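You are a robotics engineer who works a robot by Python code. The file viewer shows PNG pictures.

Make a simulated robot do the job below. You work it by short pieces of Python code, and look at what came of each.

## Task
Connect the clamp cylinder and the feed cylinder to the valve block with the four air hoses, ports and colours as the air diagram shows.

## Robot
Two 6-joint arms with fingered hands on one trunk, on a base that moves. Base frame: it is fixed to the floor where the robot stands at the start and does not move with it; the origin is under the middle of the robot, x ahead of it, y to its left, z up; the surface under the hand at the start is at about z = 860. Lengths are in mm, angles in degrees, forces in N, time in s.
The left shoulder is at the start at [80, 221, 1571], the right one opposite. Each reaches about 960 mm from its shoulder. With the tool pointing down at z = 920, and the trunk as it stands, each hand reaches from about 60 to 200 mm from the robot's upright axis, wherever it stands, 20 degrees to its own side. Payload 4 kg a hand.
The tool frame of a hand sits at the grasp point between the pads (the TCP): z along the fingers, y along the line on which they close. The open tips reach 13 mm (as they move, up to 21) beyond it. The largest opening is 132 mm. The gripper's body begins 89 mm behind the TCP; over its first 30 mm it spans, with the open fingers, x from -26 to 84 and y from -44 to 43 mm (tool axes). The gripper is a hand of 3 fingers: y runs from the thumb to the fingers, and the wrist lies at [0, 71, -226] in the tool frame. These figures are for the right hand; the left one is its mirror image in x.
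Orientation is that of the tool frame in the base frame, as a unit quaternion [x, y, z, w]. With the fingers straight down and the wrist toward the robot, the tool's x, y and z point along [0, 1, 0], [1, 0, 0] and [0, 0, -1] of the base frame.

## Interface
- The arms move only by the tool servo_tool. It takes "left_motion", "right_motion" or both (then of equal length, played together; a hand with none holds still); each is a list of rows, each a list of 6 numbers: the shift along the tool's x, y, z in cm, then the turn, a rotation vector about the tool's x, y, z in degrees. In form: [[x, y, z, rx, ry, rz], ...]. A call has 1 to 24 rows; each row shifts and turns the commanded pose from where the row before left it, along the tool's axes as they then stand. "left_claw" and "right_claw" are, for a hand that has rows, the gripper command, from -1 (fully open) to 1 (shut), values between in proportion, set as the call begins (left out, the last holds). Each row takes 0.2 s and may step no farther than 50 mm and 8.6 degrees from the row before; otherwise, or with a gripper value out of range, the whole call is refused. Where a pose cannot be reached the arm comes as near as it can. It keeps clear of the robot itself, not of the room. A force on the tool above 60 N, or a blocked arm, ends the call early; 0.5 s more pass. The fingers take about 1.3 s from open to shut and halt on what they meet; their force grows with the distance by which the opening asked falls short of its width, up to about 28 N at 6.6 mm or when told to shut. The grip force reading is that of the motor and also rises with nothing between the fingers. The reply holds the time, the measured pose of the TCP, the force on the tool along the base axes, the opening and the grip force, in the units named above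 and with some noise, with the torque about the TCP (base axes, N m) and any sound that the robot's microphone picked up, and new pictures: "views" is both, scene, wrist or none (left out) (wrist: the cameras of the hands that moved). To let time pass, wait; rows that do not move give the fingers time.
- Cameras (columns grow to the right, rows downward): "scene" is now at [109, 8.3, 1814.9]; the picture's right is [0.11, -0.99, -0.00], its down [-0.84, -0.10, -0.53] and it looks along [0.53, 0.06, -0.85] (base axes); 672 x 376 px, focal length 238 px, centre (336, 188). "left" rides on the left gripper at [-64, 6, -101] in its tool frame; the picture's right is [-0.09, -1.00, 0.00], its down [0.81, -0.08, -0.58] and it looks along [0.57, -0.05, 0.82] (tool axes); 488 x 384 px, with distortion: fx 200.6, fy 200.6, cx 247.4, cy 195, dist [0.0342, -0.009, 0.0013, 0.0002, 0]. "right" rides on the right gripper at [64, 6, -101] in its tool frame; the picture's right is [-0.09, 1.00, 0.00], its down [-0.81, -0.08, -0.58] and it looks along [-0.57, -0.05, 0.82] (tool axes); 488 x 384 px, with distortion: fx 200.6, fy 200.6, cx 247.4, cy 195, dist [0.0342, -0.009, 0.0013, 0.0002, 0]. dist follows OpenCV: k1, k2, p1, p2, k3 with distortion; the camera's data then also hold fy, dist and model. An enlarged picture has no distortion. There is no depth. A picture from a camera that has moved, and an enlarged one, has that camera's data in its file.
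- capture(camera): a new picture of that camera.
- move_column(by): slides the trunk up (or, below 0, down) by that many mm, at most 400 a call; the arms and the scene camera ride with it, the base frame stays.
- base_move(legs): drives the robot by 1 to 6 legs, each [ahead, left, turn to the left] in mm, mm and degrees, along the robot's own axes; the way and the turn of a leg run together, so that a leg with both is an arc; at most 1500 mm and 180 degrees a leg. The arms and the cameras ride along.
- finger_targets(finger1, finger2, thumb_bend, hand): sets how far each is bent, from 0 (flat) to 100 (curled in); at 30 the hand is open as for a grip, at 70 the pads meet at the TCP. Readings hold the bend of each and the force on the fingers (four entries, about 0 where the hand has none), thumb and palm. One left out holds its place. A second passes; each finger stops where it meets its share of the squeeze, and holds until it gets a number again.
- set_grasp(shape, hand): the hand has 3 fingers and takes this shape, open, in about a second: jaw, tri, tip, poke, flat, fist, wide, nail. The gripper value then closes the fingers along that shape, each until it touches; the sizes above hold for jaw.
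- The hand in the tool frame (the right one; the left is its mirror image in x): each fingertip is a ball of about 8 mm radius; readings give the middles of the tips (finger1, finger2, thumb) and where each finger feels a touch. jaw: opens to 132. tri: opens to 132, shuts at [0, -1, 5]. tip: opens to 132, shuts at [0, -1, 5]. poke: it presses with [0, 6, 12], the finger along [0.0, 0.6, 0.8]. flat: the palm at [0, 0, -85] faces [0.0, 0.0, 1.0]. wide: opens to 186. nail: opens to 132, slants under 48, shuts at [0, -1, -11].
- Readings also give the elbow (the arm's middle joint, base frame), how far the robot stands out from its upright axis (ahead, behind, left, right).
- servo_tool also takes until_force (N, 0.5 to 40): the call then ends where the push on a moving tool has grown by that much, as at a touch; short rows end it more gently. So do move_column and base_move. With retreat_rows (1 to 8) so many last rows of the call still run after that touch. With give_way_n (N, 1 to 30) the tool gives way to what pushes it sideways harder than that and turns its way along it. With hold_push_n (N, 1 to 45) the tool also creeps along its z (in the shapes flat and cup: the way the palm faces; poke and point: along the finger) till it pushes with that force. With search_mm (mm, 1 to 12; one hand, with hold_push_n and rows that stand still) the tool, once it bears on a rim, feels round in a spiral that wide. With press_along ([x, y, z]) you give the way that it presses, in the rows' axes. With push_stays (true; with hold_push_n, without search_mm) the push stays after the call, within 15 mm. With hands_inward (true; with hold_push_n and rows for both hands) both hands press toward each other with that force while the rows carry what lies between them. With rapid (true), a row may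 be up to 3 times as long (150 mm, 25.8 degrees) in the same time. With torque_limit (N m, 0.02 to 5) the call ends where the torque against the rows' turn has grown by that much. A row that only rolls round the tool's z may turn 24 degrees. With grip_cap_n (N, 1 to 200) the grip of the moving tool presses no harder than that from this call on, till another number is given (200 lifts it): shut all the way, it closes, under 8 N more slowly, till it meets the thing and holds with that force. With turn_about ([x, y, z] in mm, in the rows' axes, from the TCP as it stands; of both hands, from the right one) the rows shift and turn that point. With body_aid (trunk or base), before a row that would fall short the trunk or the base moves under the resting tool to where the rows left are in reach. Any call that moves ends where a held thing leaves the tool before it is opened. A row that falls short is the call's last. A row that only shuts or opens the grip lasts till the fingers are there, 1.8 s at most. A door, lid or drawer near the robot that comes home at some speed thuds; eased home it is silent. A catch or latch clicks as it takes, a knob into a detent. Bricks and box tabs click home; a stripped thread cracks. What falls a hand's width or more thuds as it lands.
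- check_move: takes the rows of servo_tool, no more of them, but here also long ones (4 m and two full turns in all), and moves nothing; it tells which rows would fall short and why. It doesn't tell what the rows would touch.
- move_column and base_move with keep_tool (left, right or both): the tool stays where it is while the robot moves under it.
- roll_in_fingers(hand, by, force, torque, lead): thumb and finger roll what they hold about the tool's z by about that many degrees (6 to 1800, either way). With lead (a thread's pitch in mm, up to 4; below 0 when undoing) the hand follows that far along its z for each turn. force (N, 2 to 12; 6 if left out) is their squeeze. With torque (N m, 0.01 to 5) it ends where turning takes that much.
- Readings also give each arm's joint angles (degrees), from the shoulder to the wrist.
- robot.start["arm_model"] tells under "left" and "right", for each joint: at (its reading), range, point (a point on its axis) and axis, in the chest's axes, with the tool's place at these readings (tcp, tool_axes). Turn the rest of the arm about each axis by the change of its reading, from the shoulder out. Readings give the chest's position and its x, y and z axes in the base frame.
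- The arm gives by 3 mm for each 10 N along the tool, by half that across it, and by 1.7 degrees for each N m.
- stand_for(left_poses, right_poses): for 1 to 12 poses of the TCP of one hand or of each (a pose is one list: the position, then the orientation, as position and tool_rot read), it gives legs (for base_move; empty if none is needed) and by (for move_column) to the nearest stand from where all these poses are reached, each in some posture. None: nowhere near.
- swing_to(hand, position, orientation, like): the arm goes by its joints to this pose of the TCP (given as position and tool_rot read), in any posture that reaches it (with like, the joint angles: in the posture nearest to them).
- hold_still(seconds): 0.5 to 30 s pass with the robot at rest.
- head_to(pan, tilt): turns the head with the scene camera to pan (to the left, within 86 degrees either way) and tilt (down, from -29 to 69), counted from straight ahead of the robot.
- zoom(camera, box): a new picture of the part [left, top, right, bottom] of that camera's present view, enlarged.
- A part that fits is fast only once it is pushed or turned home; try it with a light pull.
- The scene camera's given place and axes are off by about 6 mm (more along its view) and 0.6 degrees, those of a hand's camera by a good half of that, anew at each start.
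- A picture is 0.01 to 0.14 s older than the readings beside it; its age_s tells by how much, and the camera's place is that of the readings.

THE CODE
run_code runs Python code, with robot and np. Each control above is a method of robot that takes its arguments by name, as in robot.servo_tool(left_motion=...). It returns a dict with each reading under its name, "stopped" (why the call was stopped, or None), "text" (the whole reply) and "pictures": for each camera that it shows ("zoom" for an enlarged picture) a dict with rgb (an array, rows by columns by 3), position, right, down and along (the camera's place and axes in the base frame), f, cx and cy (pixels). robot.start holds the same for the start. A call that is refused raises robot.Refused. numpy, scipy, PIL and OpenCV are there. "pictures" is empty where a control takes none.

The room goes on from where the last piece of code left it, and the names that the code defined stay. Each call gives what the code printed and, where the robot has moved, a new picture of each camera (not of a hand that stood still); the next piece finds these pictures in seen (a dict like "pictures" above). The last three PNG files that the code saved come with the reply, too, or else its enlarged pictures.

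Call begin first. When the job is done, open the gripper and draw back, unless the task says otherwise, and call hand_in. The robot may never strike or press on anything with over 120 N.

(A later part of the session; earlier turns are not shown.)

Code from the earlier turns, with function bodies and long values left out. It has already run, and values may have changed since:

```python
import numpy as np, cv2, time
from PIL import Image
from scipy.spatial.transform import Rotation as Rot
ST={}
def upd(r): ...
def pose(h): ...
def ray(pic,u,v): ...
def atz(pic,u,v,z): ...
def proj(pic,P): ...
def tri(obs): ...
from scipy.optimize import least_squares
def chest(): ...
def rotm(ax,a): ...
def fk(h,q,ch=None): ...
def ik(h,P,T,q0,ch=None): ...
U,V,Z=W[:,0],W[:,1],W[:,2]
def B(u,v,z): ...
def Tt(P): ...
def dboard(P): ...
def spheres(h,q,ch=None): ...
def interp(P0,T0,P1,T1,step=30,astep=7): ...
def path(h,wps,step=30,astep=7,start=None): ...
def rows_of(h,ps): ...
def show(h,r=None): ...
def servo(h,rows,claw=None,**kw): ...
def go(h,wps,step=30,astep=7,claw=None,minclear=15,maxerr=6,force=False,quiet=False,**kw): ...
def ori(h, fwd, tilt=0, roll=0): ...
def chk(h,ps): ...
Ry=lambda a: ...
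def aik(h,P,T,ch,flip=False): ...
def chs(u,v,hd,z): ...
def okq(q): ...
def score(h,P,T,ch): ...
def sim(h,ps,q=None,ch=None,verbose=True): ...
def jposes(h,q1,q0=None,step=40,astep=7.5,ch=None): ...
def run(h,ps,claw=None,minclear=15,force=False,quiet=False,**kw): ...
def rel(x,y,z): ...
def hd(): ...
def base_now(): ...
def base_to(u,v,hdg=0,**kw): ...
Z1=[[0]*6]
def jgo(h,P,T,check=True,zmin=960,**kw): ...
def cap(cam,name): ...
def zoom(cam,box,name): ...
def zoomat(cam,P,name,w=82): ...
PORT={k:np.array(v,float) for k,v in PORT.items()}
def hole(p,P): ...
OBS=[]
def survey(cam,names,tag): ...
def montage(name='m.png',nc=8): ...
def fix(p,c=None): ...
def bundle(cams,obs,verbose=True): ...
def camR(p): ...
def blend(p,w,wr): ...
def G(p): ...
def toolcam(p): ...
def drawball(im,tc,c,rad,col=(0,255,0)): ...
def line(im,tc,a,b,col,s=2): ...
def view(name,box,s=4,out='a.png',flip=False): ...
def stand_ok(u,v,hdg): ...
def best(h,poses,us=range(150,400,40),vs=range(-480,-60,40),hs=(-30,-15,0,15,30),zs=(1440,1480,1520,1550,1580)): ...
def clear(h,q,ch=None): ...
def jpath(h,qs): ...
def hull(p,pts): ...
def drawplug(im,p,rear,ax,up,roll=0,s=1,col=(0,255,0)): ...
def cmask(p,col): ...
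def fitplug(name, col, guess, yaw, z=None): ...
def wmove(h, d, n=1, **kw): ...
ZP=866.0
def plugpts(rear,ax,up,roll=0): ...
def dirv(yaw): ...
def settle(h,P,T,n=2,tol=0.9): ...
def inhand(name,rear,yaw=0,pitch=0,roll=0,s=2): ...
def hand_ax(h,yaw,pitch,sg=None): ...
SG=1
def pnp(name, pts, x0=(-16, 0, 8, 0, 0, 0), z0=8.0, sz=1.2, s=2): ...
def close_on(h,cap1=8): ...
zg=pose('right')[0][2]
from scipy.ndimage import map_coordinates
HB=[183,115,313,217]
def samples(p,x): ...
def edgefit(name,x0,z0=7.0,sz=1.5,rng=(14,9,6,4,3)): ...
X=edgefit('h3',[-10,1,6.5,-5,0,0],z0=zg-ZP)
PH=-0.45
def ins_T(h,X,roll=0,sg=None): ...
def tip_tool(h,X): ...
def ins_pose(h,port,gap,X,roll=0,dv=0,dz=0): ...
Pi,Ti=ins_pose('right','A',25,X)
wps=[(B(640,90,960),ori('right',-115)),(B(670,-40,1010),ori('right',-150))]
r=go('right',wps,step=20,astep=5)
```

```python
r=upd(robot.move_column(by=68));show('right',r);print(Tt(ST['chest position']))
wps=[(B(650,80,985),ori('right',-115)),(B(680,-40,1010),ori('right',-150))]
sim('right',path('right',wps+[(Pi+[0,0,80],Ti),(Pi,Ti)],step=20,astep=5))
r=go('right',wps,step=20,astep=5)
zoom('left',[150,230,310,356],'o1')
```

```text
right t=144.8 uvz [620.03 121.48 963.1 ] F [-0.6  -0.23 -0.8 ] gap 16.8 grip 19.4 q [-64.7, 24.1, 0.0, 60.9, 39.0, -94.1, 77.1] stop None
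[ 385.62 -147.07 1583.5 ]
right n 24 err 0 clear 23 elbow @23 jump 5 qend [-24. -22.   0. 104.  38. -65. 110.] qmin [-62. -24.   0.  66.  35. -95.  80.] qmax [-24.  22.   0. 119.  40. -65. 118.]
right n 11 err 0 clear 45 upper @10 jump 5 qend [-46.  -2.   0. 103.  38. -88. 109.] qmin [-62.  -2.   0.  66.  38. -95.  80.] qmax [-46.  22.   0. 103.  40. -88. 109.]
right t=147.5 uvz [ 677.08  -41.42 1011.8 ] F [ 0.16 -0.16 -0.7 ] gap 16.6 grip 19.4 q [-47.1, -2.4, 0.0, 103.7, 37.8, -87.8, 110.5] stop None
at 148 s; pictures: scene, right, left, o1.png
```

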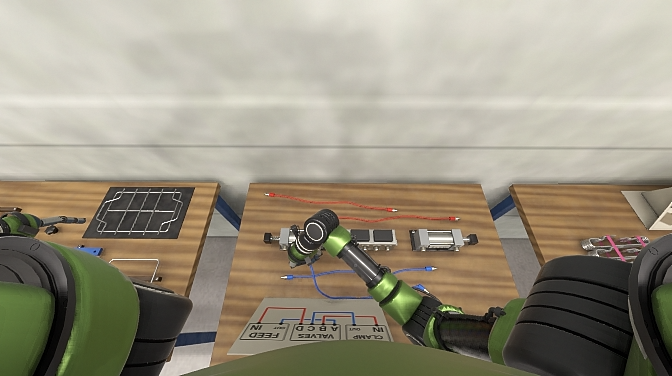

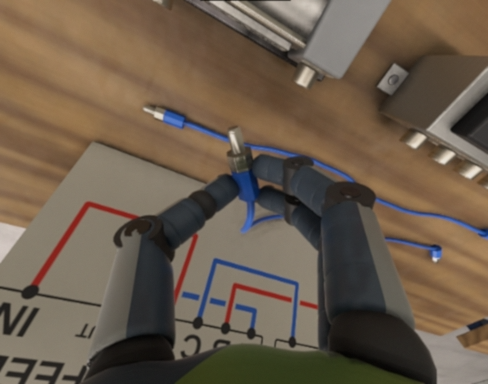

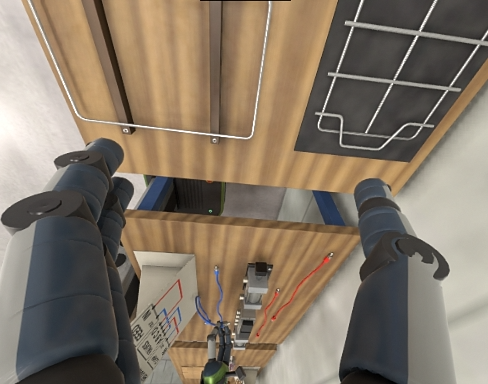

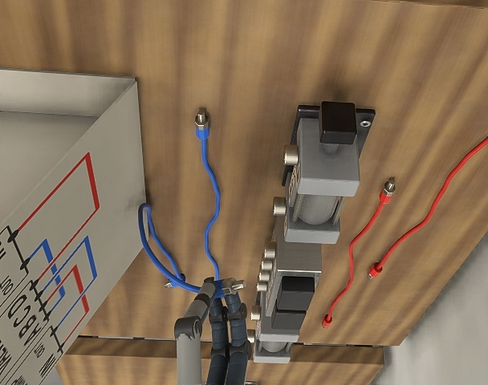

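```python
r=base_to(382,-255,0.3);show('right')
Pi,Ti=ins_pose('right','A',14,X)
r=go('right',[(Pi+B(-5,0,60),Ti),(Pi,Ti)],step=15,astep=5);settle('right',Pi,Ti)
IB=[168,70,328,196]
p=zoom('right',HB,'h3');X2=edgefit('h3',X,z0=X[2],sz=.7)
p=zoom('right',IB,'i1')
zoomat('scene',B(*PORT['A']),'i1s',w=112)
```

```text
base (array([ 381.91, -248.65]), 0.1999999999999993) None t 149.8
right t=149.8 uvz [ 677.01 -137.76 1011.9 ] F [-0.07  0.13 -0.8 ] gap 16.4 grip 19.1 q [-47.1, -2.3, 0.0, 103.6, 37.9, -87.7, 110.4] stop None
right n 13 err 0 clear 90 elbow @12 jump 3 qend [-41. -13.   0.  96.  32. -57. 127.] qmin [-46. -14.   0.  96.  29. -85. 112.] qmax [-41.  -4.   0. 108.  37. -57. 133.]
right t=153.0 uvz [ 685.59 -204.32  912.6 ] F [0.91 0.24 0.2 ] gap 16.4 grip 19.6 q [-41.9, -12.6, 0.0, 96.6, 31.2, -56.4, 128.3] stop None
right t=156.3 uvz [ 683.85 -202.2   910.8 ] F [ 0.37  0.51 -0.2 ] gap 16.4 grip 19.6 q [-42.6, -12.4, 0.0, 96.6, 30.6, -56.3, 128.7] stop None
h3 rear [-8.7   2.09  7.18] yaw,pitch,roll [-6.55  0.56  4.13] tip [37.   -3.15  7.63] score 2.84
at 156 s; pictures: scene, right, left, fit.png, i1.png, i1s.png
```

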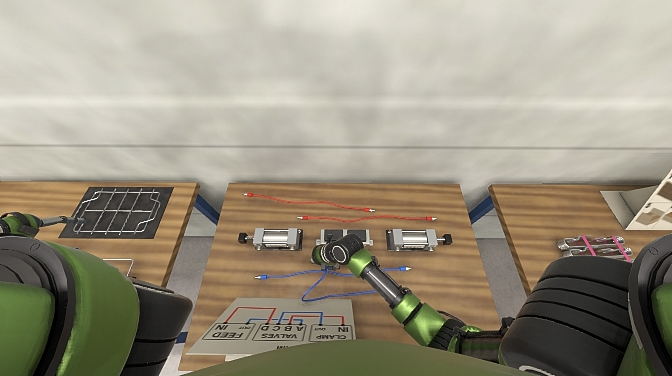

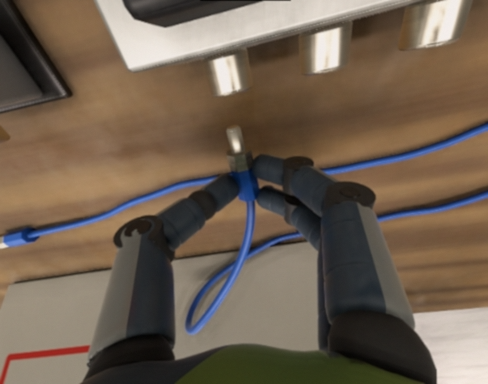

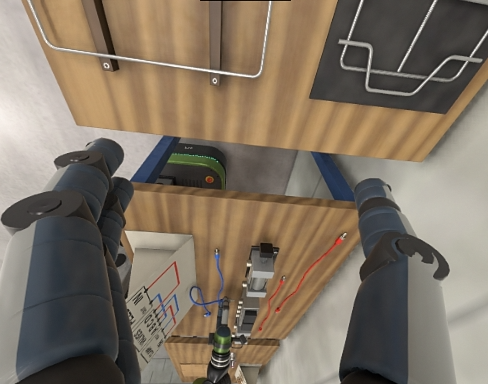

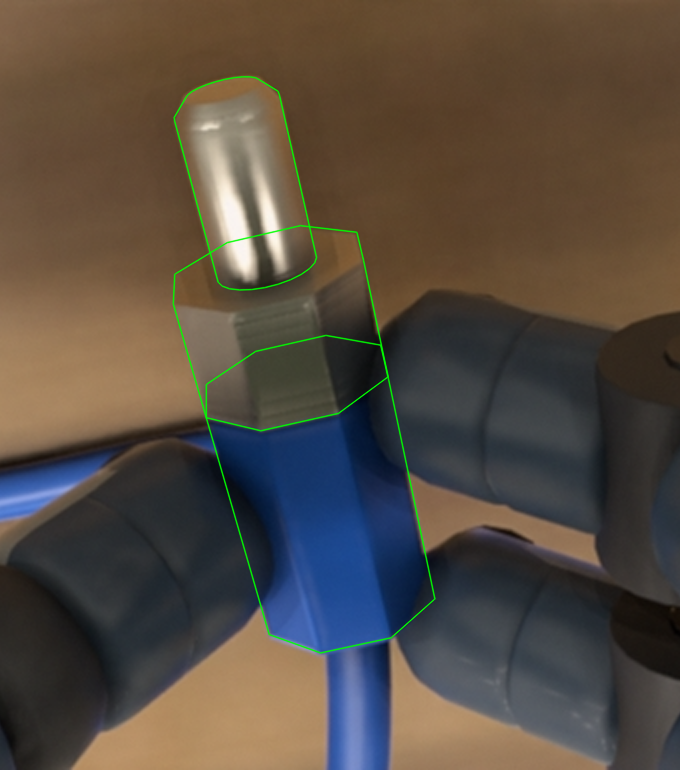

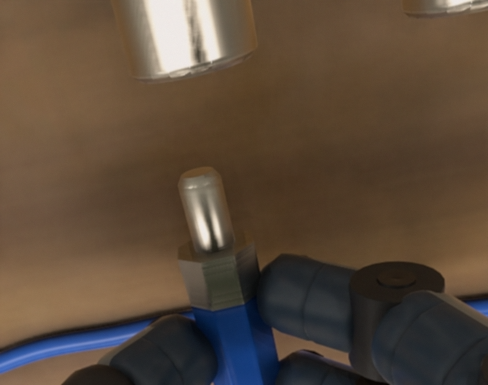

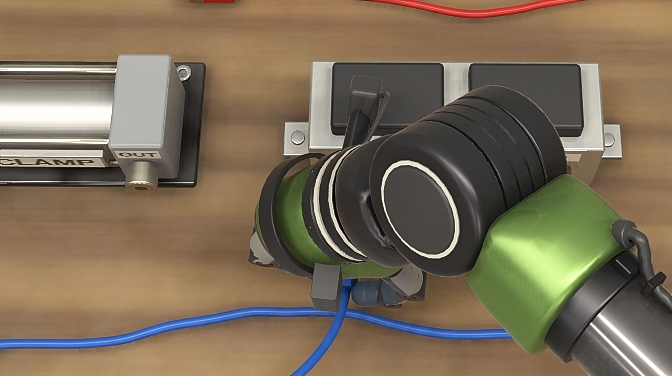

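```python
RP=10.5
def portpts(c,ax,L=14,R=None):
    R=RP if R is None else R
    s=np.cross(ax,Z if abs(ax@Z)<.9 else U);s/=np.linalg.norm(s);w=np.cross(ax,s);t=np.radians(np.arange(0,360,10));ring=np.outer(np.cos(t),s)+np.outer(np.sin(t),w)
    return np.vstack([c+(R-1)*ring,c+1*ax+R*ring,c+L*ax+R*ring])
def overlay(name,ports,s=2,out='a.png'):
    p=G(name);im=cv2.resize(p['rgb'],None,fx=s,fy=s,interpolation=cv2.INTER_CUBIC)
    for n in ports:
        xy=proj(p,portpts(B(*PORT[n]),dirv(PH)))*s-.5;cv2.polylines(im,[cv2.convexHull((xy*16).astype(np.int32))],True,(0,255,0),1,cv2.LINE_AA,4)
    Image.fromarray(im).save(out)
p=zoom('right',[195,0,375,142],'i2');overlay('i2',['A','B'])
p=zoom('right',[190,0,488,234],'i3');overlay('i3',['A','B','C'],out='b.png')
```

```text
at 156 s; pictures: a.png, i3.png, b.png
```

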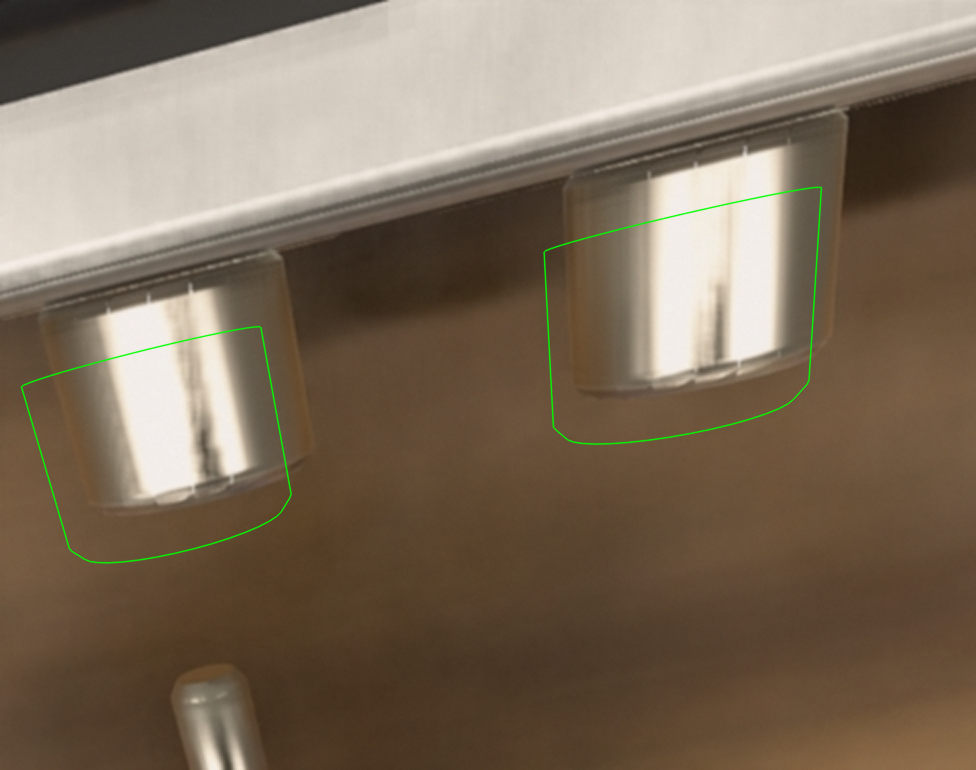

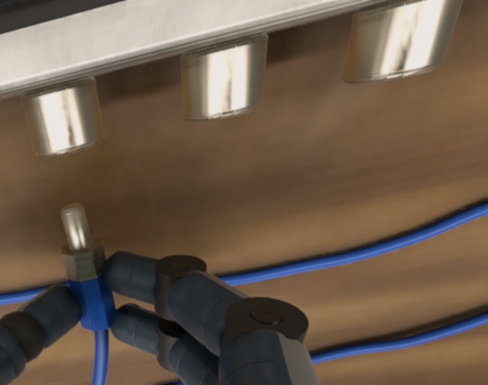

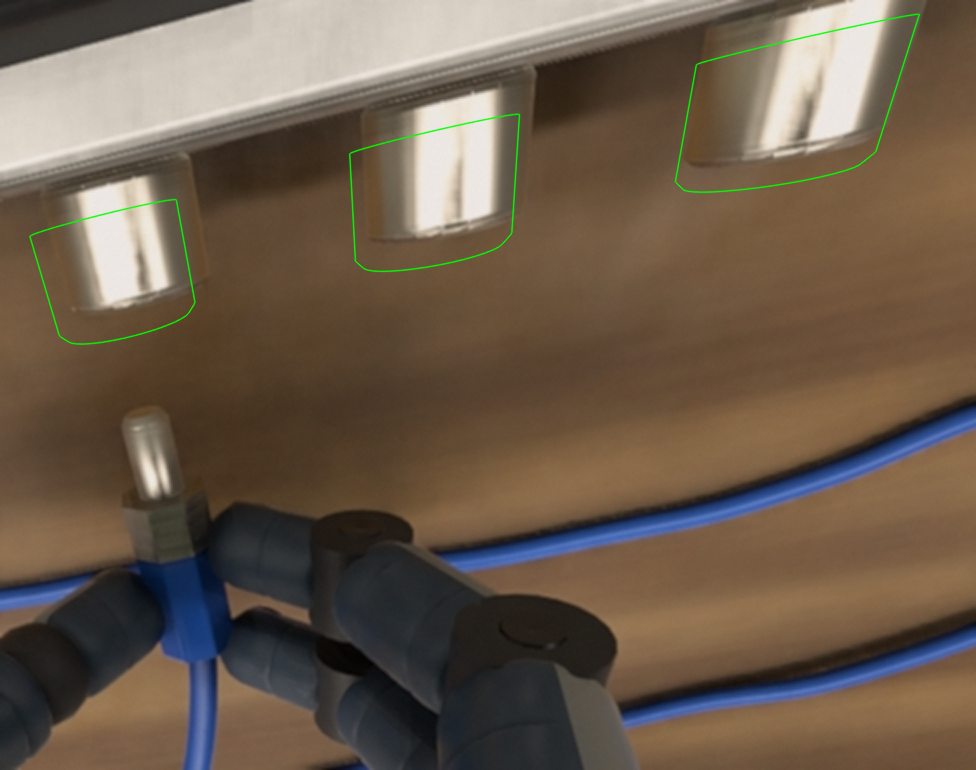

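```python
def portfit(names,ports,d0=(3,0,0),sz=2.0,freeR=False,draw=True):
    ax=dirv(PH);data=[]
    for nm in names:
        p=G(nm);im=np.sqrt(cv2.GaussianBlur(p['rgb'].astype(np.float32),(0,0),1.2));data.append((p,cv2.Sobel(im,cv2.CV_32F,1,0),cv2.Sobel(im,cv2.CV_32F,0,1)))
    def geo(p,x):
        S=[];D=[];o=p['position'];R=RP+x[3]
        for n in ports:
            c=B(*(PORT[n]+x[:3]));e=o-c;e-=ax*(e@ax);dd=np.linalg.norm(e);e/=dd;s=np.cross(ax,e);al=np.arccos(R/dd)
            for sg in(1,-1):
                rr=np.cos(al)*e+sg*np.sin(al)*s
                for t in np.linspace(2,11,8): S.append(c+R*rr+t*ax);D.append(ax)
            behind=(o-c)@ax>0
            for a in np.linspace(-.9,.9,9):
                ee=e if behind else -e
                S.append(c+(R-1)*(np.cos(a)*ee+np.sin(a)*s));D.append(-np.sin(a)*ee+np.cos(a)*s)
        S=np.array(S);D=np.array(D);a=proj(p,S);t=proj(p,S+.5*D)-a;t/=np.linalg.norm(t,axis=1)[:,None];return a,np.c_[-t[:,1],t[:,0]]
    def resp(d,xy,nr):
        return np.sqrt(sum((map_coordinates(d[1][...,c],[xy[...,1]-.5,xy[...,0]-.5],order=1)*nr[...,0]+map_coordinates(d[2][...,c],[xy[...,1]-.5,xy[...,0]-.5],order=1)*nr[...,1])**2 for c in range(3)))
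    sc=lambda x:np.mean([np.minimum(resp(d,*geo(d[0],x)),1.0).mean() for d in data])
    x=np.r_[d0,0.]
    bs=max((sc(x+[a,b,0,0]),a,b) for a in np.arange(-4.5,4.6,.3) for b in np.arange(-3.6,3.7,.3));x=x+[bs[1],bs[2],0,0]
    for R_ in(4,3,2.5,2):
        TG=[]
        for d in data:
            a,nr=geo(d[0],x);ts=np.arange(-R_,R_+.1,.25);xy=a[:,None]+ts[None,:,None]*nr[:,None];g=resp(d,xy,np.repeat(nr[:,None],len(ts),1))
            i=(g*np.exp(-(ts/R_)**2*.7)).argmax(1);k=np.arange(len(a));TG.append((xy[k,i],nr,np.minimum(g[k,i]/.8,1)))
        f=lambda x:np.concatenate([w*((geo(d[0],x)[0]-tg)*nr).sum(1)/1.2 for d,(tg,nr,w) in zip(data,TG)]+[[(x[2]-d0[2])/sz,x[3]/(1 if freeR else .03)]])
        o=least_squares(f,x,loss='cauchy');x=o.x
    print('port offset',x[:3],'dR %.2f'%x[3],'score %.2f'%sc(x))
    if draw:
        p=data[0][0];im=cv2.resize(p['rgb'],None,fx=2,fy=2,interpolation=cv2.INTER_CUBIC)
        for q in geo(p,x)[0]: cv2.circle(im,(int(q[0]*2),int(q[1]*2)),2,(0,255,0),-1)
        Image.fromarray(im).save('pf.png')
    return x
d=portfit(['i2','i3'],['A','B','C'],sz=20,freeR=True)
def tipworld(name,X):
    # the tip in the same frame as G(name) sees the world
    g=G(name);t=toolcam(name);Rg=camR(g);Rt=camR(t);return Tt(g['position']+Rg@Rt.T@(tip_tool(g['cam'],X)-t['position']))
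print('tip',tipworld('i2',X2),'port',PORT['A']+d[:3])
```

```text
port offset [ 3.84 -0.81 -0.27] dR -0.08 score 0.66
tip [ 720.96 -203.87  902.65] port [ 738.34 -206.01  903.53]
at 156 s; pictures: pf.png
```

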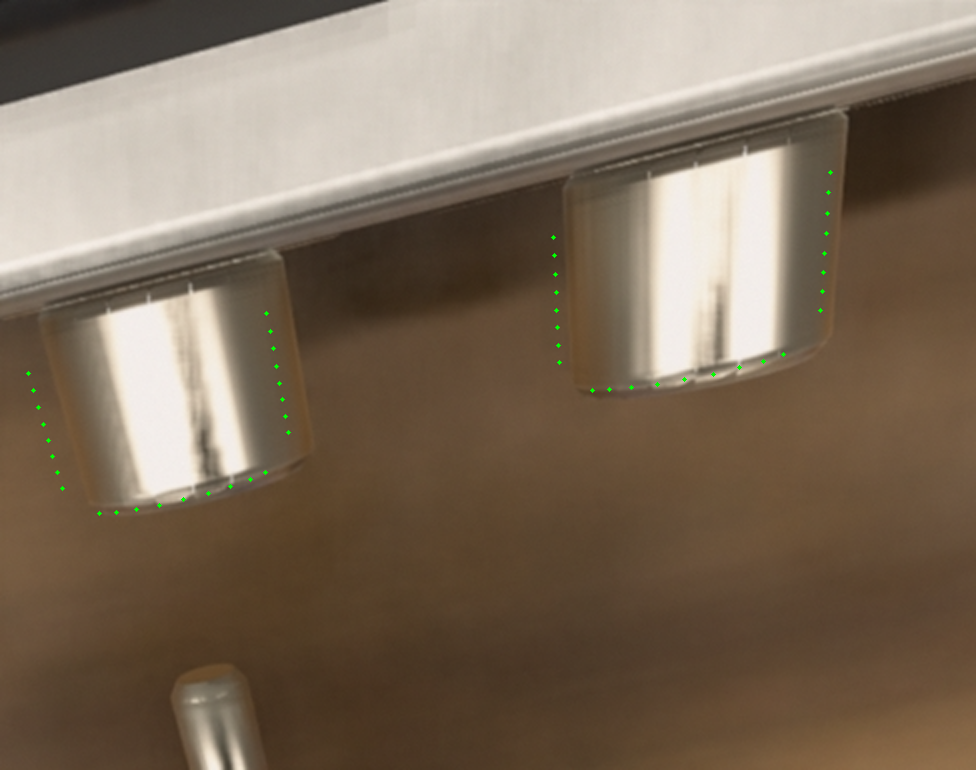

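```python
def portman(items,z0=0,sz=2.0,freeR=False,s=2):
    # items: (picture, port, side points, front points), in s-times enlarged pixels
    ax=dirv(PH)
    def f(x):
        r=[]
        for nm,n,sides,front in items:
            p=G(nm);c=B(*(PORT[n]+x[:3]));R=RP+x[3]
            for uv in sides:
                o,d=ray(p,uv[0]/s,uv[1]/s);m=np.cross(d,ax);m/=np.linalg.norm(m);r.append((abs((c-o)@m)-R)/.2)
            for uv in front:
                o,d=ray(p,uv[0]/s,uv[1]/s);t=np.radians(np.arange(0,360,2));ring=c+(R-1)*(np.outer(np.cos(t),np.cross(Z,ax))+np.outer(np.sin(t),Z))
                m=np.cross(d,np.cross(Z,ax));m/=np.linalg.norm(m);m*=np.sign(m@ax)
                rr=ring-o;lat=np.abs(rr@np.cross(d,m));k=np.argsort(lat)[:6];r.append((rr[k]@m).min()/.3)
        return np.r_[r,(x[2]-z0)/sz,x[3]/(1 if freeR else .02)]
    o=least_squares(f,np.array([3,-1,0,0.]));print('offset',o.x,'+-',np.sqrt(np.diag(np.linalg.inv(o.jac.T@o.jac))),'res',np.abs(o.fun).max().round(1));return o.x
it=[('i2','A',[(45,330),(85,495),(287,275),(313,440)],[(200,506)]),('i2','B',[(565,200),(573,370),(846,130),(831,330)],[(710,385)]),('i3','C',[(703,45),(684,150),(920,15),(882,125)],[(790,159)])]
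d=portman(it,sz=20,freeR=True)
print('tip',tipworld('i2',X2),'port',PORT['A']+d[:3])
```

```text
offset [ 2.47 -2.69 -3.46  0.16] +- [0.18 0.08 0.2  0.06] res 1.9
tip [ 720.96 -203.87  902.65] port [ 736.97 -207.89  900.34]
at 156 s; pictures: none, as the robot has not moved
```

```python
X=X2.copy()
r=wmove('right',(12,-4.0,-0.8),3);upd(robot.hold_still(seconds=0.5));show('right')
IB=[178,75,288,162]
p=zoom('right',IB,'i1')
def axisline(name,X,L=45,s=2,out='a.png'):
    p=toolcam(name);im=cv2.resize(p['rgb'],None,fx=s,fy=s,interpolation=cv2.INTER_CUBIC);ax=hand_ax(p['cam'],X[3],X[4]);t=tip_tool(p['cam'],X);sd=np.cross(ax,[0,0,1.]);sd/=np.linalg.norm(sd)
    for k,col in((0,(0,255,0)),(RP,(255,255,0)),(-RP,(255,255,0))): line(im,p,t+k*sd-5*ax,t+k*sd+24*ax,col,s)
    Image.fromarray(im).save(out)
axisline('i1',X)
```

```text
right t=157.9 uvz [ 695.21 -206.72  909.6 ] F [ 0.38 -0.12  0.2 ] gap 16.4 grip 19.8 q [-40.5, -11.6, 0.0, 95.8, 31.6, -57.5, 126.7] stop None
at 158 s; pictures: scene, right, i1.png, a.png
```

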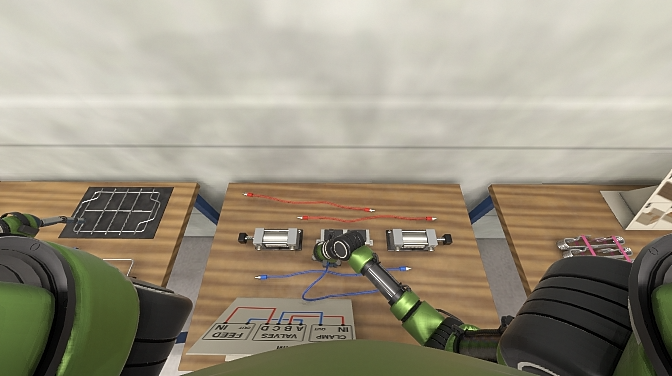

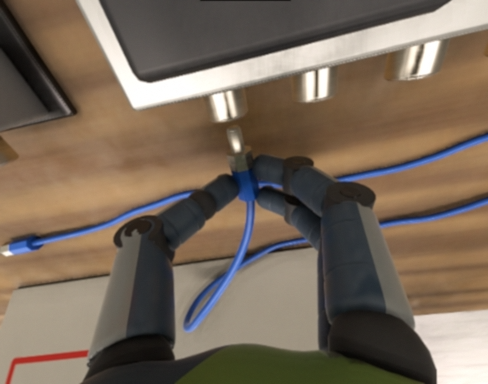

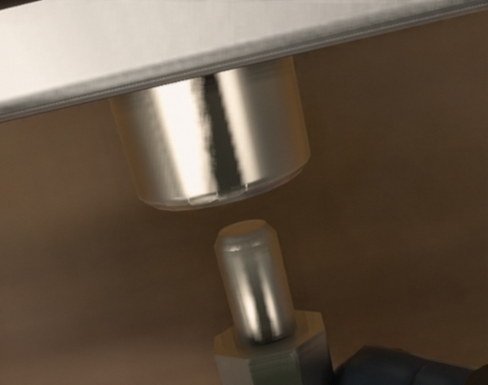

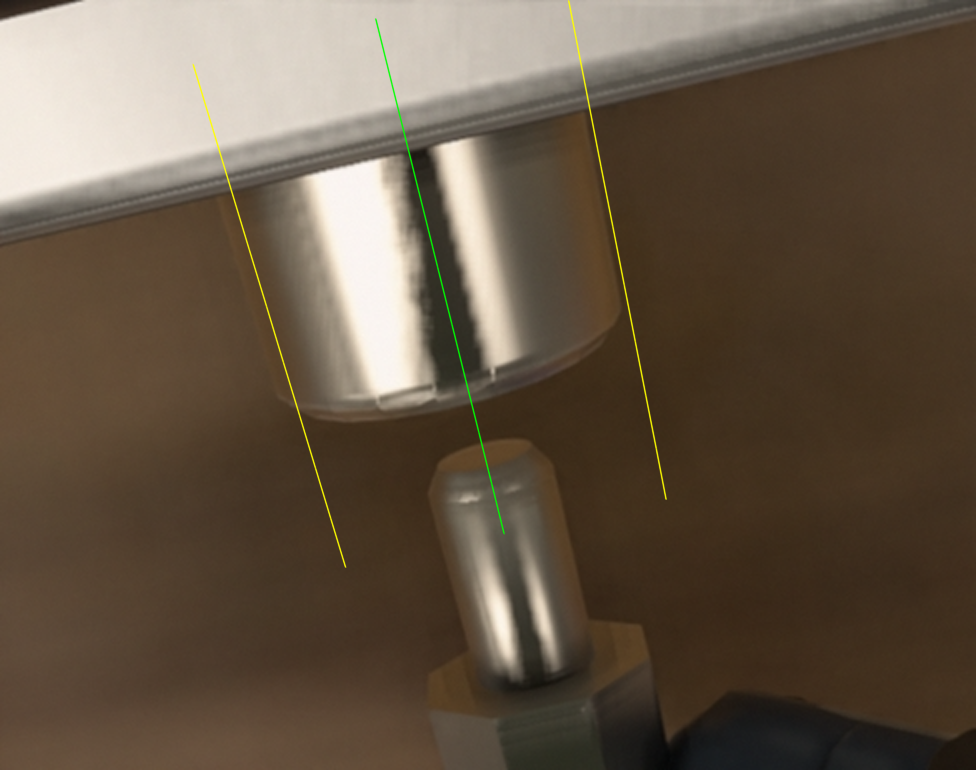

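```python
def push(h,d,n,f,**kw):
    r=wmove(h,(d*np.cos(np.radians(PH)),d*np.sin(np.radians(PH)),0),n,until_force=f,**kw);show(h,r);return r
def rest(h,t=0.6):
    r=upd(robot.hold_still(seconds=t));print(h,'uvz',Tt(pose(h)[0]),'Fmean',Tt(r.get(h+'_mean force',r[h+'_contact_force'])),'M',Tt(r[h+'_moment']),'ff',r[h+'_finger forces']);return r
wmove('right',(0,0.6,0.3),1)
r=push('right',12,16,4);rest('right')
p=zoom('right',IB,'i1')
```

```text
right t=162.1 uvz [ 704.49 -207.24  911.5 ] F [-2.01 -0.73  0.3 ] gap 16.2 grip 27.5 q [-39.3, -10.5, 0.0, 94.9, 32.0, -58.4, 125.7] stop stopped in row 16 (right hand): the force on the tool changed by as much as was asked; the commanded pose now lies on the row's line, as far along as the tool got
right uvz [ 704.49 -207.24  911.8 ] Fmean [-0.81 -0.34  0.28] M [-0.01  0.04  0.  ] ff [6.9, 9.4, 0.0, 0.0, 15.1, 0.0]
at 163 s; pictures: scene, right, i1.png
```

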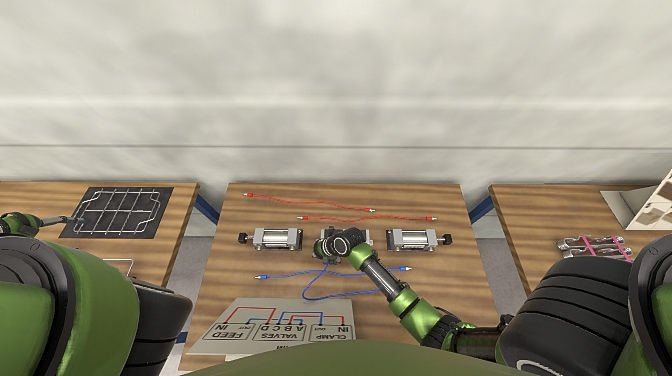

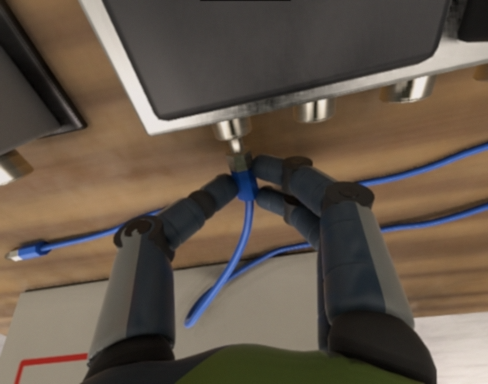

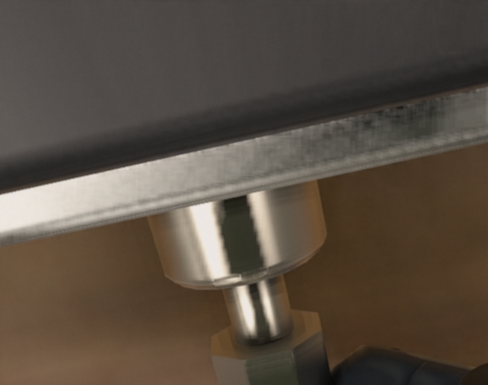

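```python
r=push('right',8,10,12);rest('right');print([l for l in r['text'].split('\n') if 'sound' in l or 'click' in l])
p=zoom('right',IB,'i1')
```

```text
right t=165.1 uvz [ 708.54 -207.36  910.6 ] F [-9.88  0.6   2.2 ] gap 16.0 grip 27.9 q [-38.5, -9.7, 0.0, 94.1, 32.4, -59.0, 124.9] stop None
right uvz [ 708.6  -207.48  910.7 ] Fmean [-8.99  0.44  1.46] M [-0.04  0.01  0.  ] ff [10.5, 15.0, 0.0, 0.0, 23.7, 0.0]
[]
at 166 s; pictures: scene, right, i1.png
```

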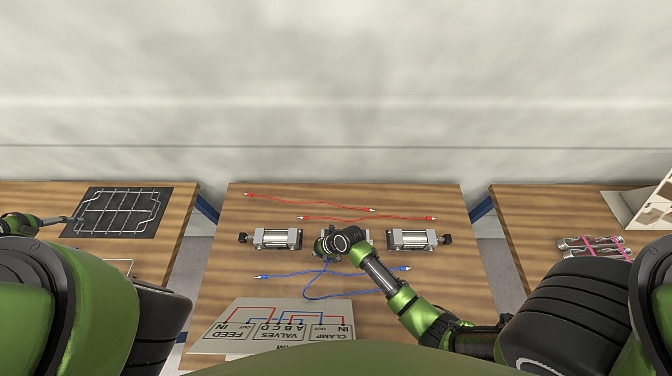

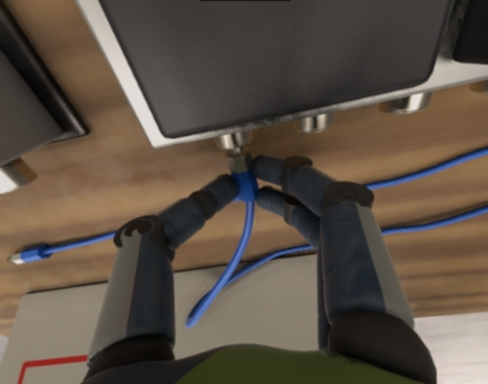

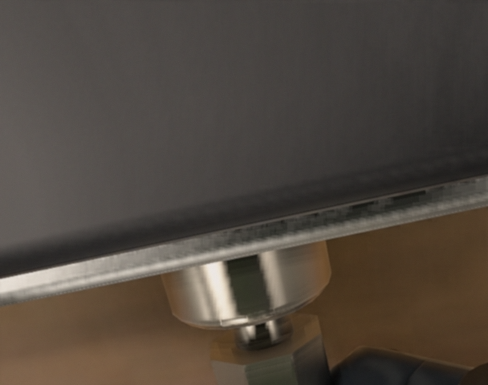

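```python
for i in range(3):
    r=push('right',3,4,12);
    F=-Tt(rest('right',0.5)['right_mean force'])[0]
    if F>20: break
print(r['text'][-400:])
p=zoom('right',IB,'i1')
```

```text
right t=166.7 uvz [ 708.82 -207.13  911.1 ] F [-11.84   0.69   2.6 ] gap 16.0 grip 27.7 q [-38.4, -9.4, 0.0, 93.9, 32.5, -59.2, 125.0] stop None
right uvz [ 708.85 -207.04  911.1 ] Fmean [-11.22  -0.47   2.  ] M [-0.02  0.03 -0.03] ff [11.1, 16.0, 0.0, 0.0, 23.4, 0.0]
right t=168.1 uvz [ 710.72 -207.1   910.7 ] F [-14.07  -0.39   2.5 ] gap 16.0 grip 28.0 q [-38.2, -9.2, 0.0, 93.6, 32.6, -59.4, 124.7] stop None
right uvz [ 710.81 -207.13  910.7 ] Fmean [-14.91   0.61   2.62] M [ 0.01  0.02 -0.02] ff [10.9, 17.1, 0.0, 0.1, 23.9, 0.1]
right t=169.8 uvz [ 715.78 -207.34  910.5 ] F [-13.95  -0.01   1.2 ] gap 16.0 grip 28.4 q [-37.8, -8.8, 0.0, 93.2, 32.7, -59.6, 124.5] stop None
  >> heard: snap
right uvz [ 715.78 -207.34  910.5 ] Fmean [-13.33  -0.2    0.88] M [ 0.    0.01 -0.07] ff [11.1, 16.8, 0.0, 0.1, 23.6, 0.0]

right_elbow: [571.9, -327.6, 1210.4]
right joints allow a turn about the tool's z of: [30.0, -100.0]
trunk travel left (down, up): [-837.0, 3.0]
robot x, y, heading: [439.0, -122.6, 17.7]
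stands out: [425.0, 290.0, 894.0, 318.0]
chest position: [438.6, -122.9, 1584.3]
chest axes: [[0.9532, 0.3022, 0.0003], [-0.3022, 0.9532, -0.0019], [-0.0009, 0.0017, 1.0]]
head pan, tilt: [0.0, 60.1]
heard: snap
at 170 s; pictures: scene, right, i1.png
```

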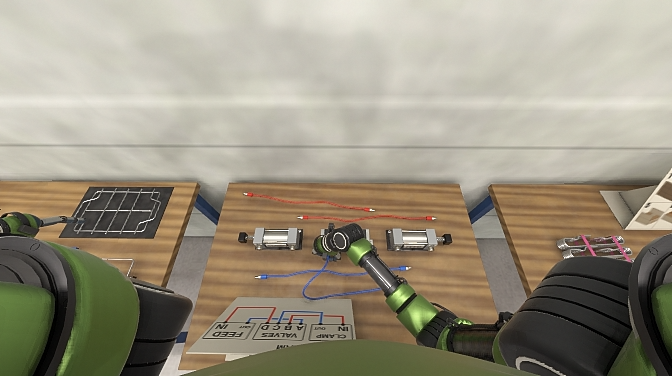

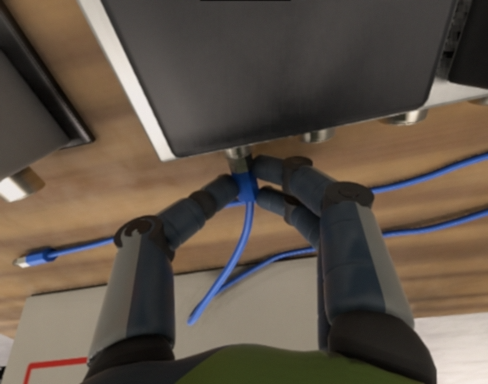

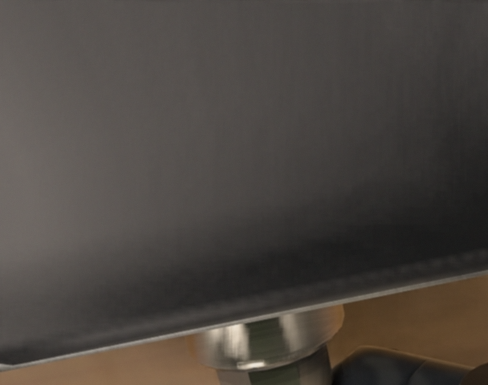

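```python
def pulltest(h,lim=4):
    u0=Tt(pose(h)[0])[0]
    for i in range(8):
        F=Tt(rest(h,0.5)[h+'_mean force'])[0]
        if F>lim-1: break
        d=float(np.clip((lim-F)*0.28,0.8,4));wmove(h,(-d,0,0),2)
    print('moved back',u0-Tt(pose(h)[0])[0],'pull',F);return F
F=pulltest('right')
p=zoom('right',IB,'i1')
```

```text
right uvz [ 715.78 -207.34  910.5 ] Fmean [-13.55  -0.3    0.79] M [ 0.01  0.03 -0.04] ff [11.1, 16.6, 0.0, 0.0, 23.6, 0.1]
right uvz [ 715.44 -207.44  910.6 ] Fmean [-7.03  0.53  0.16] M [-0.   -0.04 -0.03] ff [11.0, 14.4, 0.1, 0.0, 23.3, 0.0]
right uvz [ 714.22 -206.63  910.  ] Fmean [-1.52  0.56 -1.24] M [-0.02 -0.02 -0.05] ff [10.9, 13.0, 0.0, 0.0, 22.7, 0.0]
right uvz [ 713.9  -206.64  910.1 ] Fmean [ 4.01 -0.19 -1.95] M [ 0.02 -0.02 -0.04] ff [11.0, 11.9, 0.0, 0.0, 22.2, 0.0]
moved back 1.8773633215459995 pull 4.007141684397479
at 174 s; pictures: scene, i1.png
```

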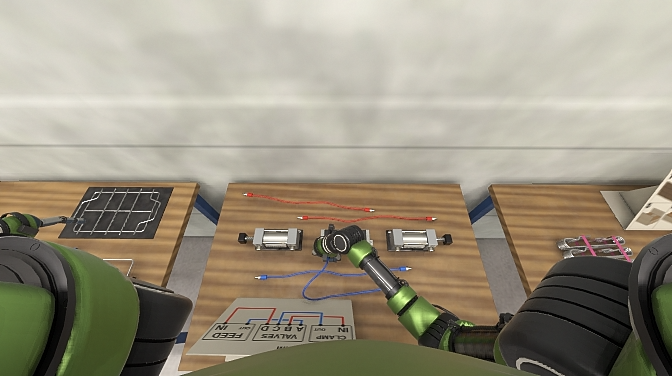

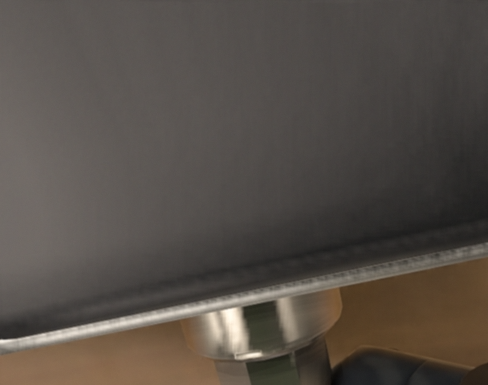

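```python
def release(h,claw=0.62,up=70,back=10):
    wmove(h,(1.5,0,0),1);r=servo(h,Z1,claw);show(h,r)
    r=wmove(h,(-2,0,20),4,until_force=6);show(h,r)
    if r['stopped']: return
    r=wmove(h,(-back,0,up-20),3);show(h,r)
release('right')
SEAT={'A':Tt(pose('right')[0])}
zoomat('right',B(720,-207,903),'i1',w=130)
for n,ps in (('pick b1L',[(B(645,32,z),ori('right',-92)) for z in(872,930)]),('ins',[ins_pose('right','cOUT',g,X) for g in(-14,20)])):
    for v in(-250,-200,-150):
        print(n,v,[(z,round(min(score('right',P,T,chs(385,v,0,z))[0] for P,T in ps))) for z in(1480,1510,1540,1584)])
```

```text
right t=176.9 uvz [ 713.97 -206.76  910.  ] F [0.31 0.64 0.2 ] gap 23.8 grip 0.1 q [-38.2, -9.4, 0.0, 93.9, 32.5, -59.0, 124.6] stop None
right t=178.2 uvz [ 711.23 -205.8   929.4 ] F [ 0.26 -0.5  -0.1 ] gap 24.3 grip 0.0 q [-38.7, -10.1, 0.0, 97.9, 31.3, -61.5, 126.9] stop None
right t=179.3 uvz [ 701.41 -204.69  979.6 ] F [-0.7   0.12 -0.4 ] gap 24.3 grip 0.0 q [-40.0, -11.8, 0.0, 107.7, 28.7, -67.9, 132.8] stop None
pick b1L -250 [(1480, 78), (1510, 78), (1540, 78), (1584, -999)]
pick b1L -200 [(1480, -999), (1510, -999), (1540, 78), (1584, 78)]
pick b1L -150 [(1480, -999), (1510, -999), (1540, -999), (1584, 78)]
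ins -250 [(1480, 34), (1510, 43), (1540, 52), (1584, 67)]
ins -200 [(1480, 16), (1510, 26), (1540, 35), (1584, 51)]
ins -150 [(1480, -7), (1510, 3), (1540, 13), (1584, 29)]
at 179 s; pictures: scene, right, i1.png
```

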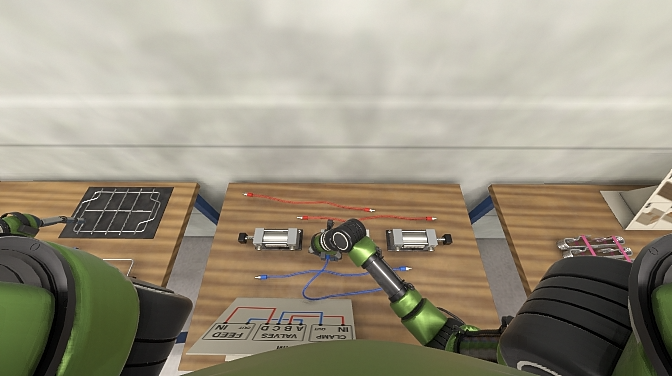

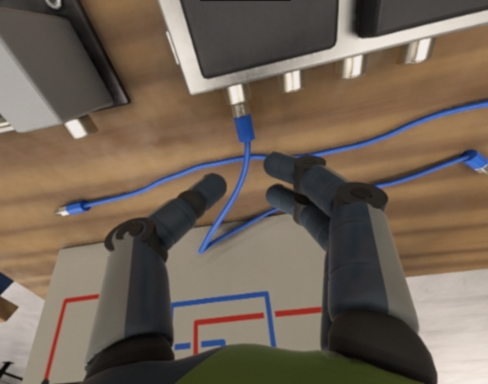

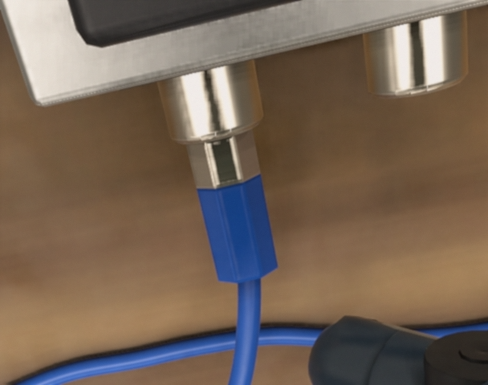

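```python
r=upd(robot.move_column(by=-42,keep_tool='right'));show('right',r)
def hover(h,rear,yaw,sg,z=905,via=[],dyaw=0,back=11):
    global SG;SG=sg
    fwd=yaw+dyaw+(180 if (h=='right')==(sg>0) else 0);g=rear+back*dirv(yaw);Pa=np.array([g[0],g[1],z]);Tg=ori(h,fwd)
    go(h,via+[(Pa,Tg)],step=25,astep=6,claw=0.58);upd(robot.hold_still(seconds=0.5));return Pa,Tg
def look(h,rear,yaw,col,name='p1',w=110):
    c=rear+20*dirv(yaw);c[2]=ZP;zoomat(h,c,name,w=w);import os;os.remove(name+'.png');return fitplug(name,col,Tt(rear+11*dirv(yaw))[:2],yaw,ZP)
rear=B(646,21,ZP);yaw=94
hover('right',rear,yaw,1,z=915,via=[(B(680,-60,985),ori('right',-130)),(B(650,25,960),ori('right',-92))])
rear,yaw=look('right',rear,yaw,'b')
```

```text
right t=180.9 uvz [ 701.25 -204.54  980.  ] F [-0.57  0.18  0.4 ] gap 24.3 grip 0.1 q [-40.0, -11.4, 0.0, 114.3, 27.6, -74.0, 136.2] stop None
right n 19 err 0 clear 80 elbow @7 jump 9 qend [-63.  35.   0.  42.  34. -98.  57.] qmin [ -63.   -9.    0.   42.   30. -105.   57.] qmax [-41.  35.   0. 112.  41. -76. 132.]
right t=185.4 uvz [647.    32.44 916.7 ] F [ 0.41  0.29 -0.2 ] gap 28.0 grip 0.0 q [-63.3, 33.8, 0.0, 43.8, 34.1, -98.8, 58.2] stop None
p1 rear [647.55  27.93 866.  ] yaw 93.2 cost 0.045
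at 186 s; pictures: scene, right, left, fit_p1.png
```

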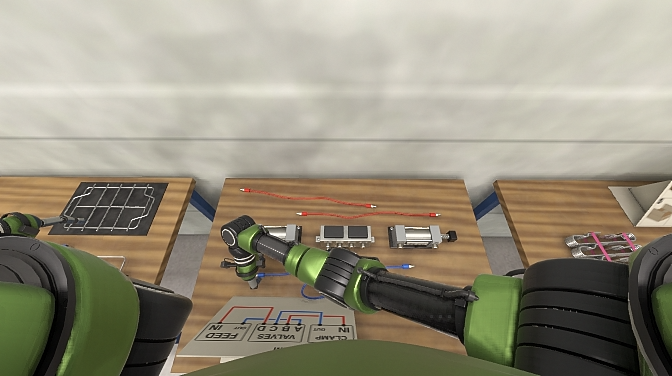

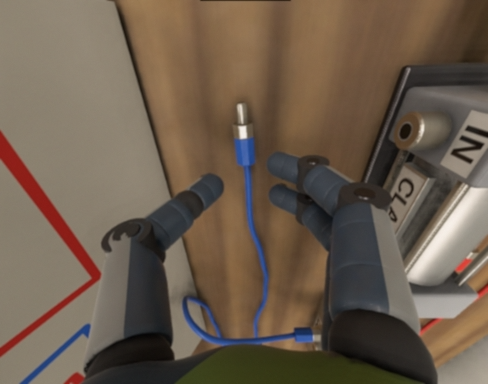

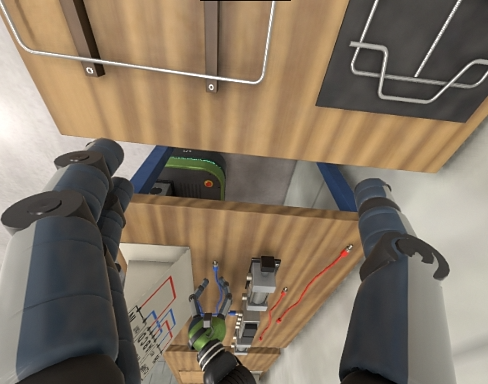

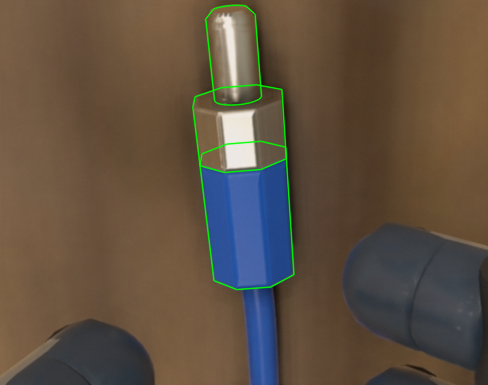

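```python
n0=len(OBS);survey('right',['cIN'],'c1');print([(o['n'],Tt(atz(G(o['pic']),*o['uv'],903.5))) for o in OBS[n0:]])
r=upd(robot.move_column(by=-20,keep_tool='right'))
def descend(h,rear,yaw,sg,back=11,dyaw=0):
    Pa,Tg=hover(h,rear,yaw,sg,z=886,back=back,dyaw=dyaw)
    r=wmove(h,(0,0,-16),12,until_force=2);show(h,r);upd(robot.hold_still(seconds=0.5))
    box=HBOX(h,sg);zoom(h,box,'h1');import os;os.remove('h1.png');z0=pose(h)[0][2]-ZP
    return edgefit('h1',[-sg*back,0,z0,0,0,0],z0=z0,sz=.6)
def HBOX(h,sg):
    if sg>0: return [183,115,313,217] if h=='right' else [183,115,313,217]
    return [183,150,313,252]
x=descend('right',rear,yaw,1)
```

```text
[('cIN', array([740.15,  62.35, 903.5 ]))]
right n 2 err 0 clear 87 hand @1 jump 7 qend [-63.  37.   0.  36.  34. -95.  56.] qmin [-63.  35.   0.  36.  34. -99.  56.] qmax [-63.  37.   0.  43.  34. -95.  58.]
right t=187.8 uvz [647.7   37.99 885.6 ] F [-0.18 -0.57  0.  ] gap 28.0 grip 0.1 q [-63.5, 36.1, 0.0, 38.0, 34.2, -95.6, 56.9] stop None
right t=191.0 uvz [648.54  38.98 874.3 ] F [-0.56 -0.45  1.3 ] gap 28.1 grip 0.0 q [-63.4, 38.3, 0.0, 32.0, 34.1, -92.5, 54.6] stop stopped in row 11 (right hand): the force on the tool changed by as much as was asked; the commanded pose now lies on the row's line, as far along as the tool got
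h1 rear [-10.53  -0.37   8.6 ] yaw,pitch,roll [0.08 1.15 2.89] tip [35.47 -0.3   9.53] score 2.76
at 191 s; pictures: scene, right, left, fit.png
```

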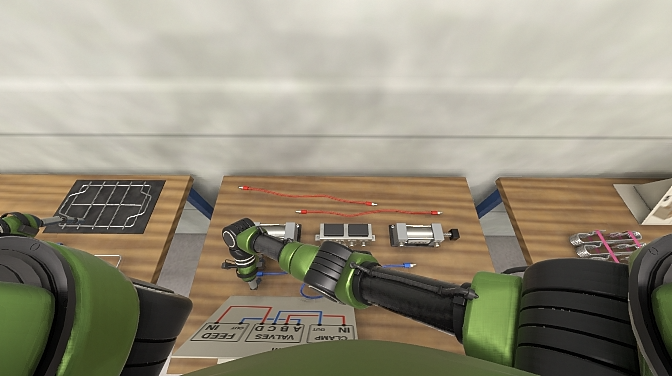

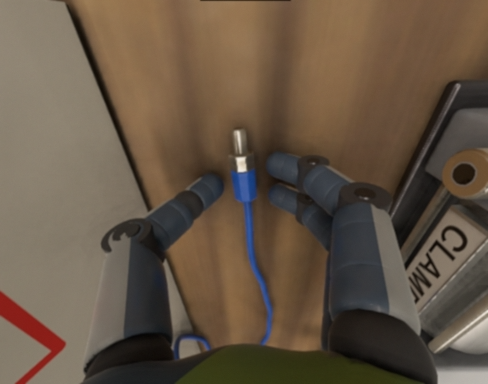

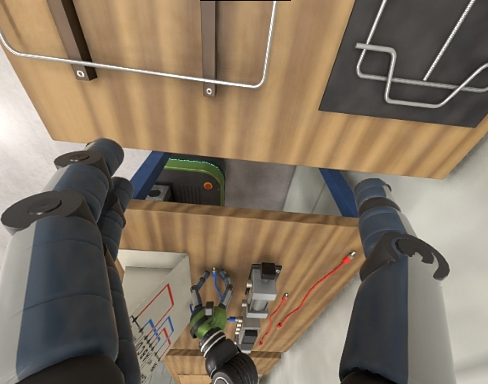

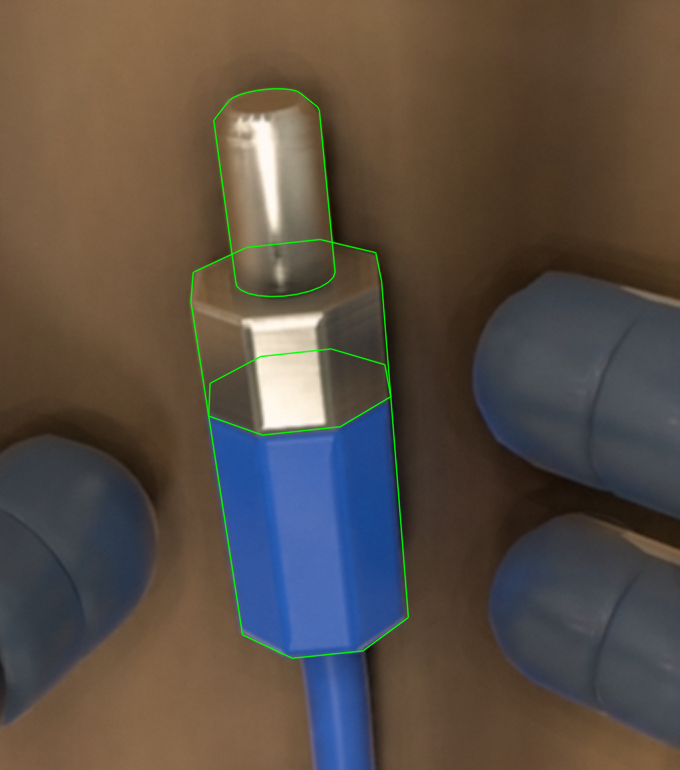

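```python
def close_on(h,cap1=10):
    r=servo(h,Z1*6,1.0,hold_push_n=2.5,grip_cap_n=cap1);show(h,r)
    r=servo(h,Z1*3,1.0,grip_cap_n=200);show(h,r);print(ST[h+'_fingertips'],ST[h+'_finger forces'],ST.get(h+'_touch'))
def grab(h,x,lift=(0,0,25)):
    close_on(h);z0=pose(h)[0][2]-ZP
    r=wmove(h,lift,4);show(h,r);print(ST[h+'_fingertips'],ST[h+'_finger forces'])
    return refit(h,x,z0,1.0)
def refit(h,x,z0=None,sz=.7):
    zoom(h,HBOX(h,SG),'h3');import os;os.remove('h3.png');return edgefit('h3',x,z0=x[2] if z0 is None else z0,sz=sz)
X=grab('right',x)
```

```text
right t=193.4 uvz [648.16  38.79 874.3 ] F [1.2  0.15 3.  ] gap 10.8 grip 9.8 q [-63.5, 38.0, 0.0, 32.5, 34.0, -92.5, 54.8] stop None
right t=194.3 uvz [648.04  38.72 873.9 ] F [-0.53 -0.67  1.8 ] gap 11.3 grip 28.0 q [-63.5, 38.3, 0.0, 31.9, 34.1, -92.4, 54.7] stop None
[[11.8, 12.9, 4.8], [-11.9, 13.7, 5.5], [0.1, -12.4, 2.9]] [15.8, 12.7, 0.1, 0.1, 26.7, 0.1] [[11.1, 8.5, 5.7], [-10.4, 8.9, 3.3], [0.2, -5.9, 3.6]]
right t=195.6 uvz [648.28  37.18 900.2 ] F [ 0.48 -0.15 -0.5 ] gap 11.3 grip 27.8 q [-63.4, 34.7, 0.0, 42.9, 34.5, -98.5, 58.7] stop None
[[11.8, 12.9, 4.8], [-11.9, 13.7, 5.5], [0.1, -12.4, 2.9]] [13.7, 12.7, 0.0, 0.0, 26.5, 0.0]
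h3 rear [-10.22   1.6    8.65] yaw,pitch,roll [-2.54 -0.02  1.84] tip [35.73 -0.44  8.63] score 2.79
at 196 s; pictures: scene, right, fit.png
```

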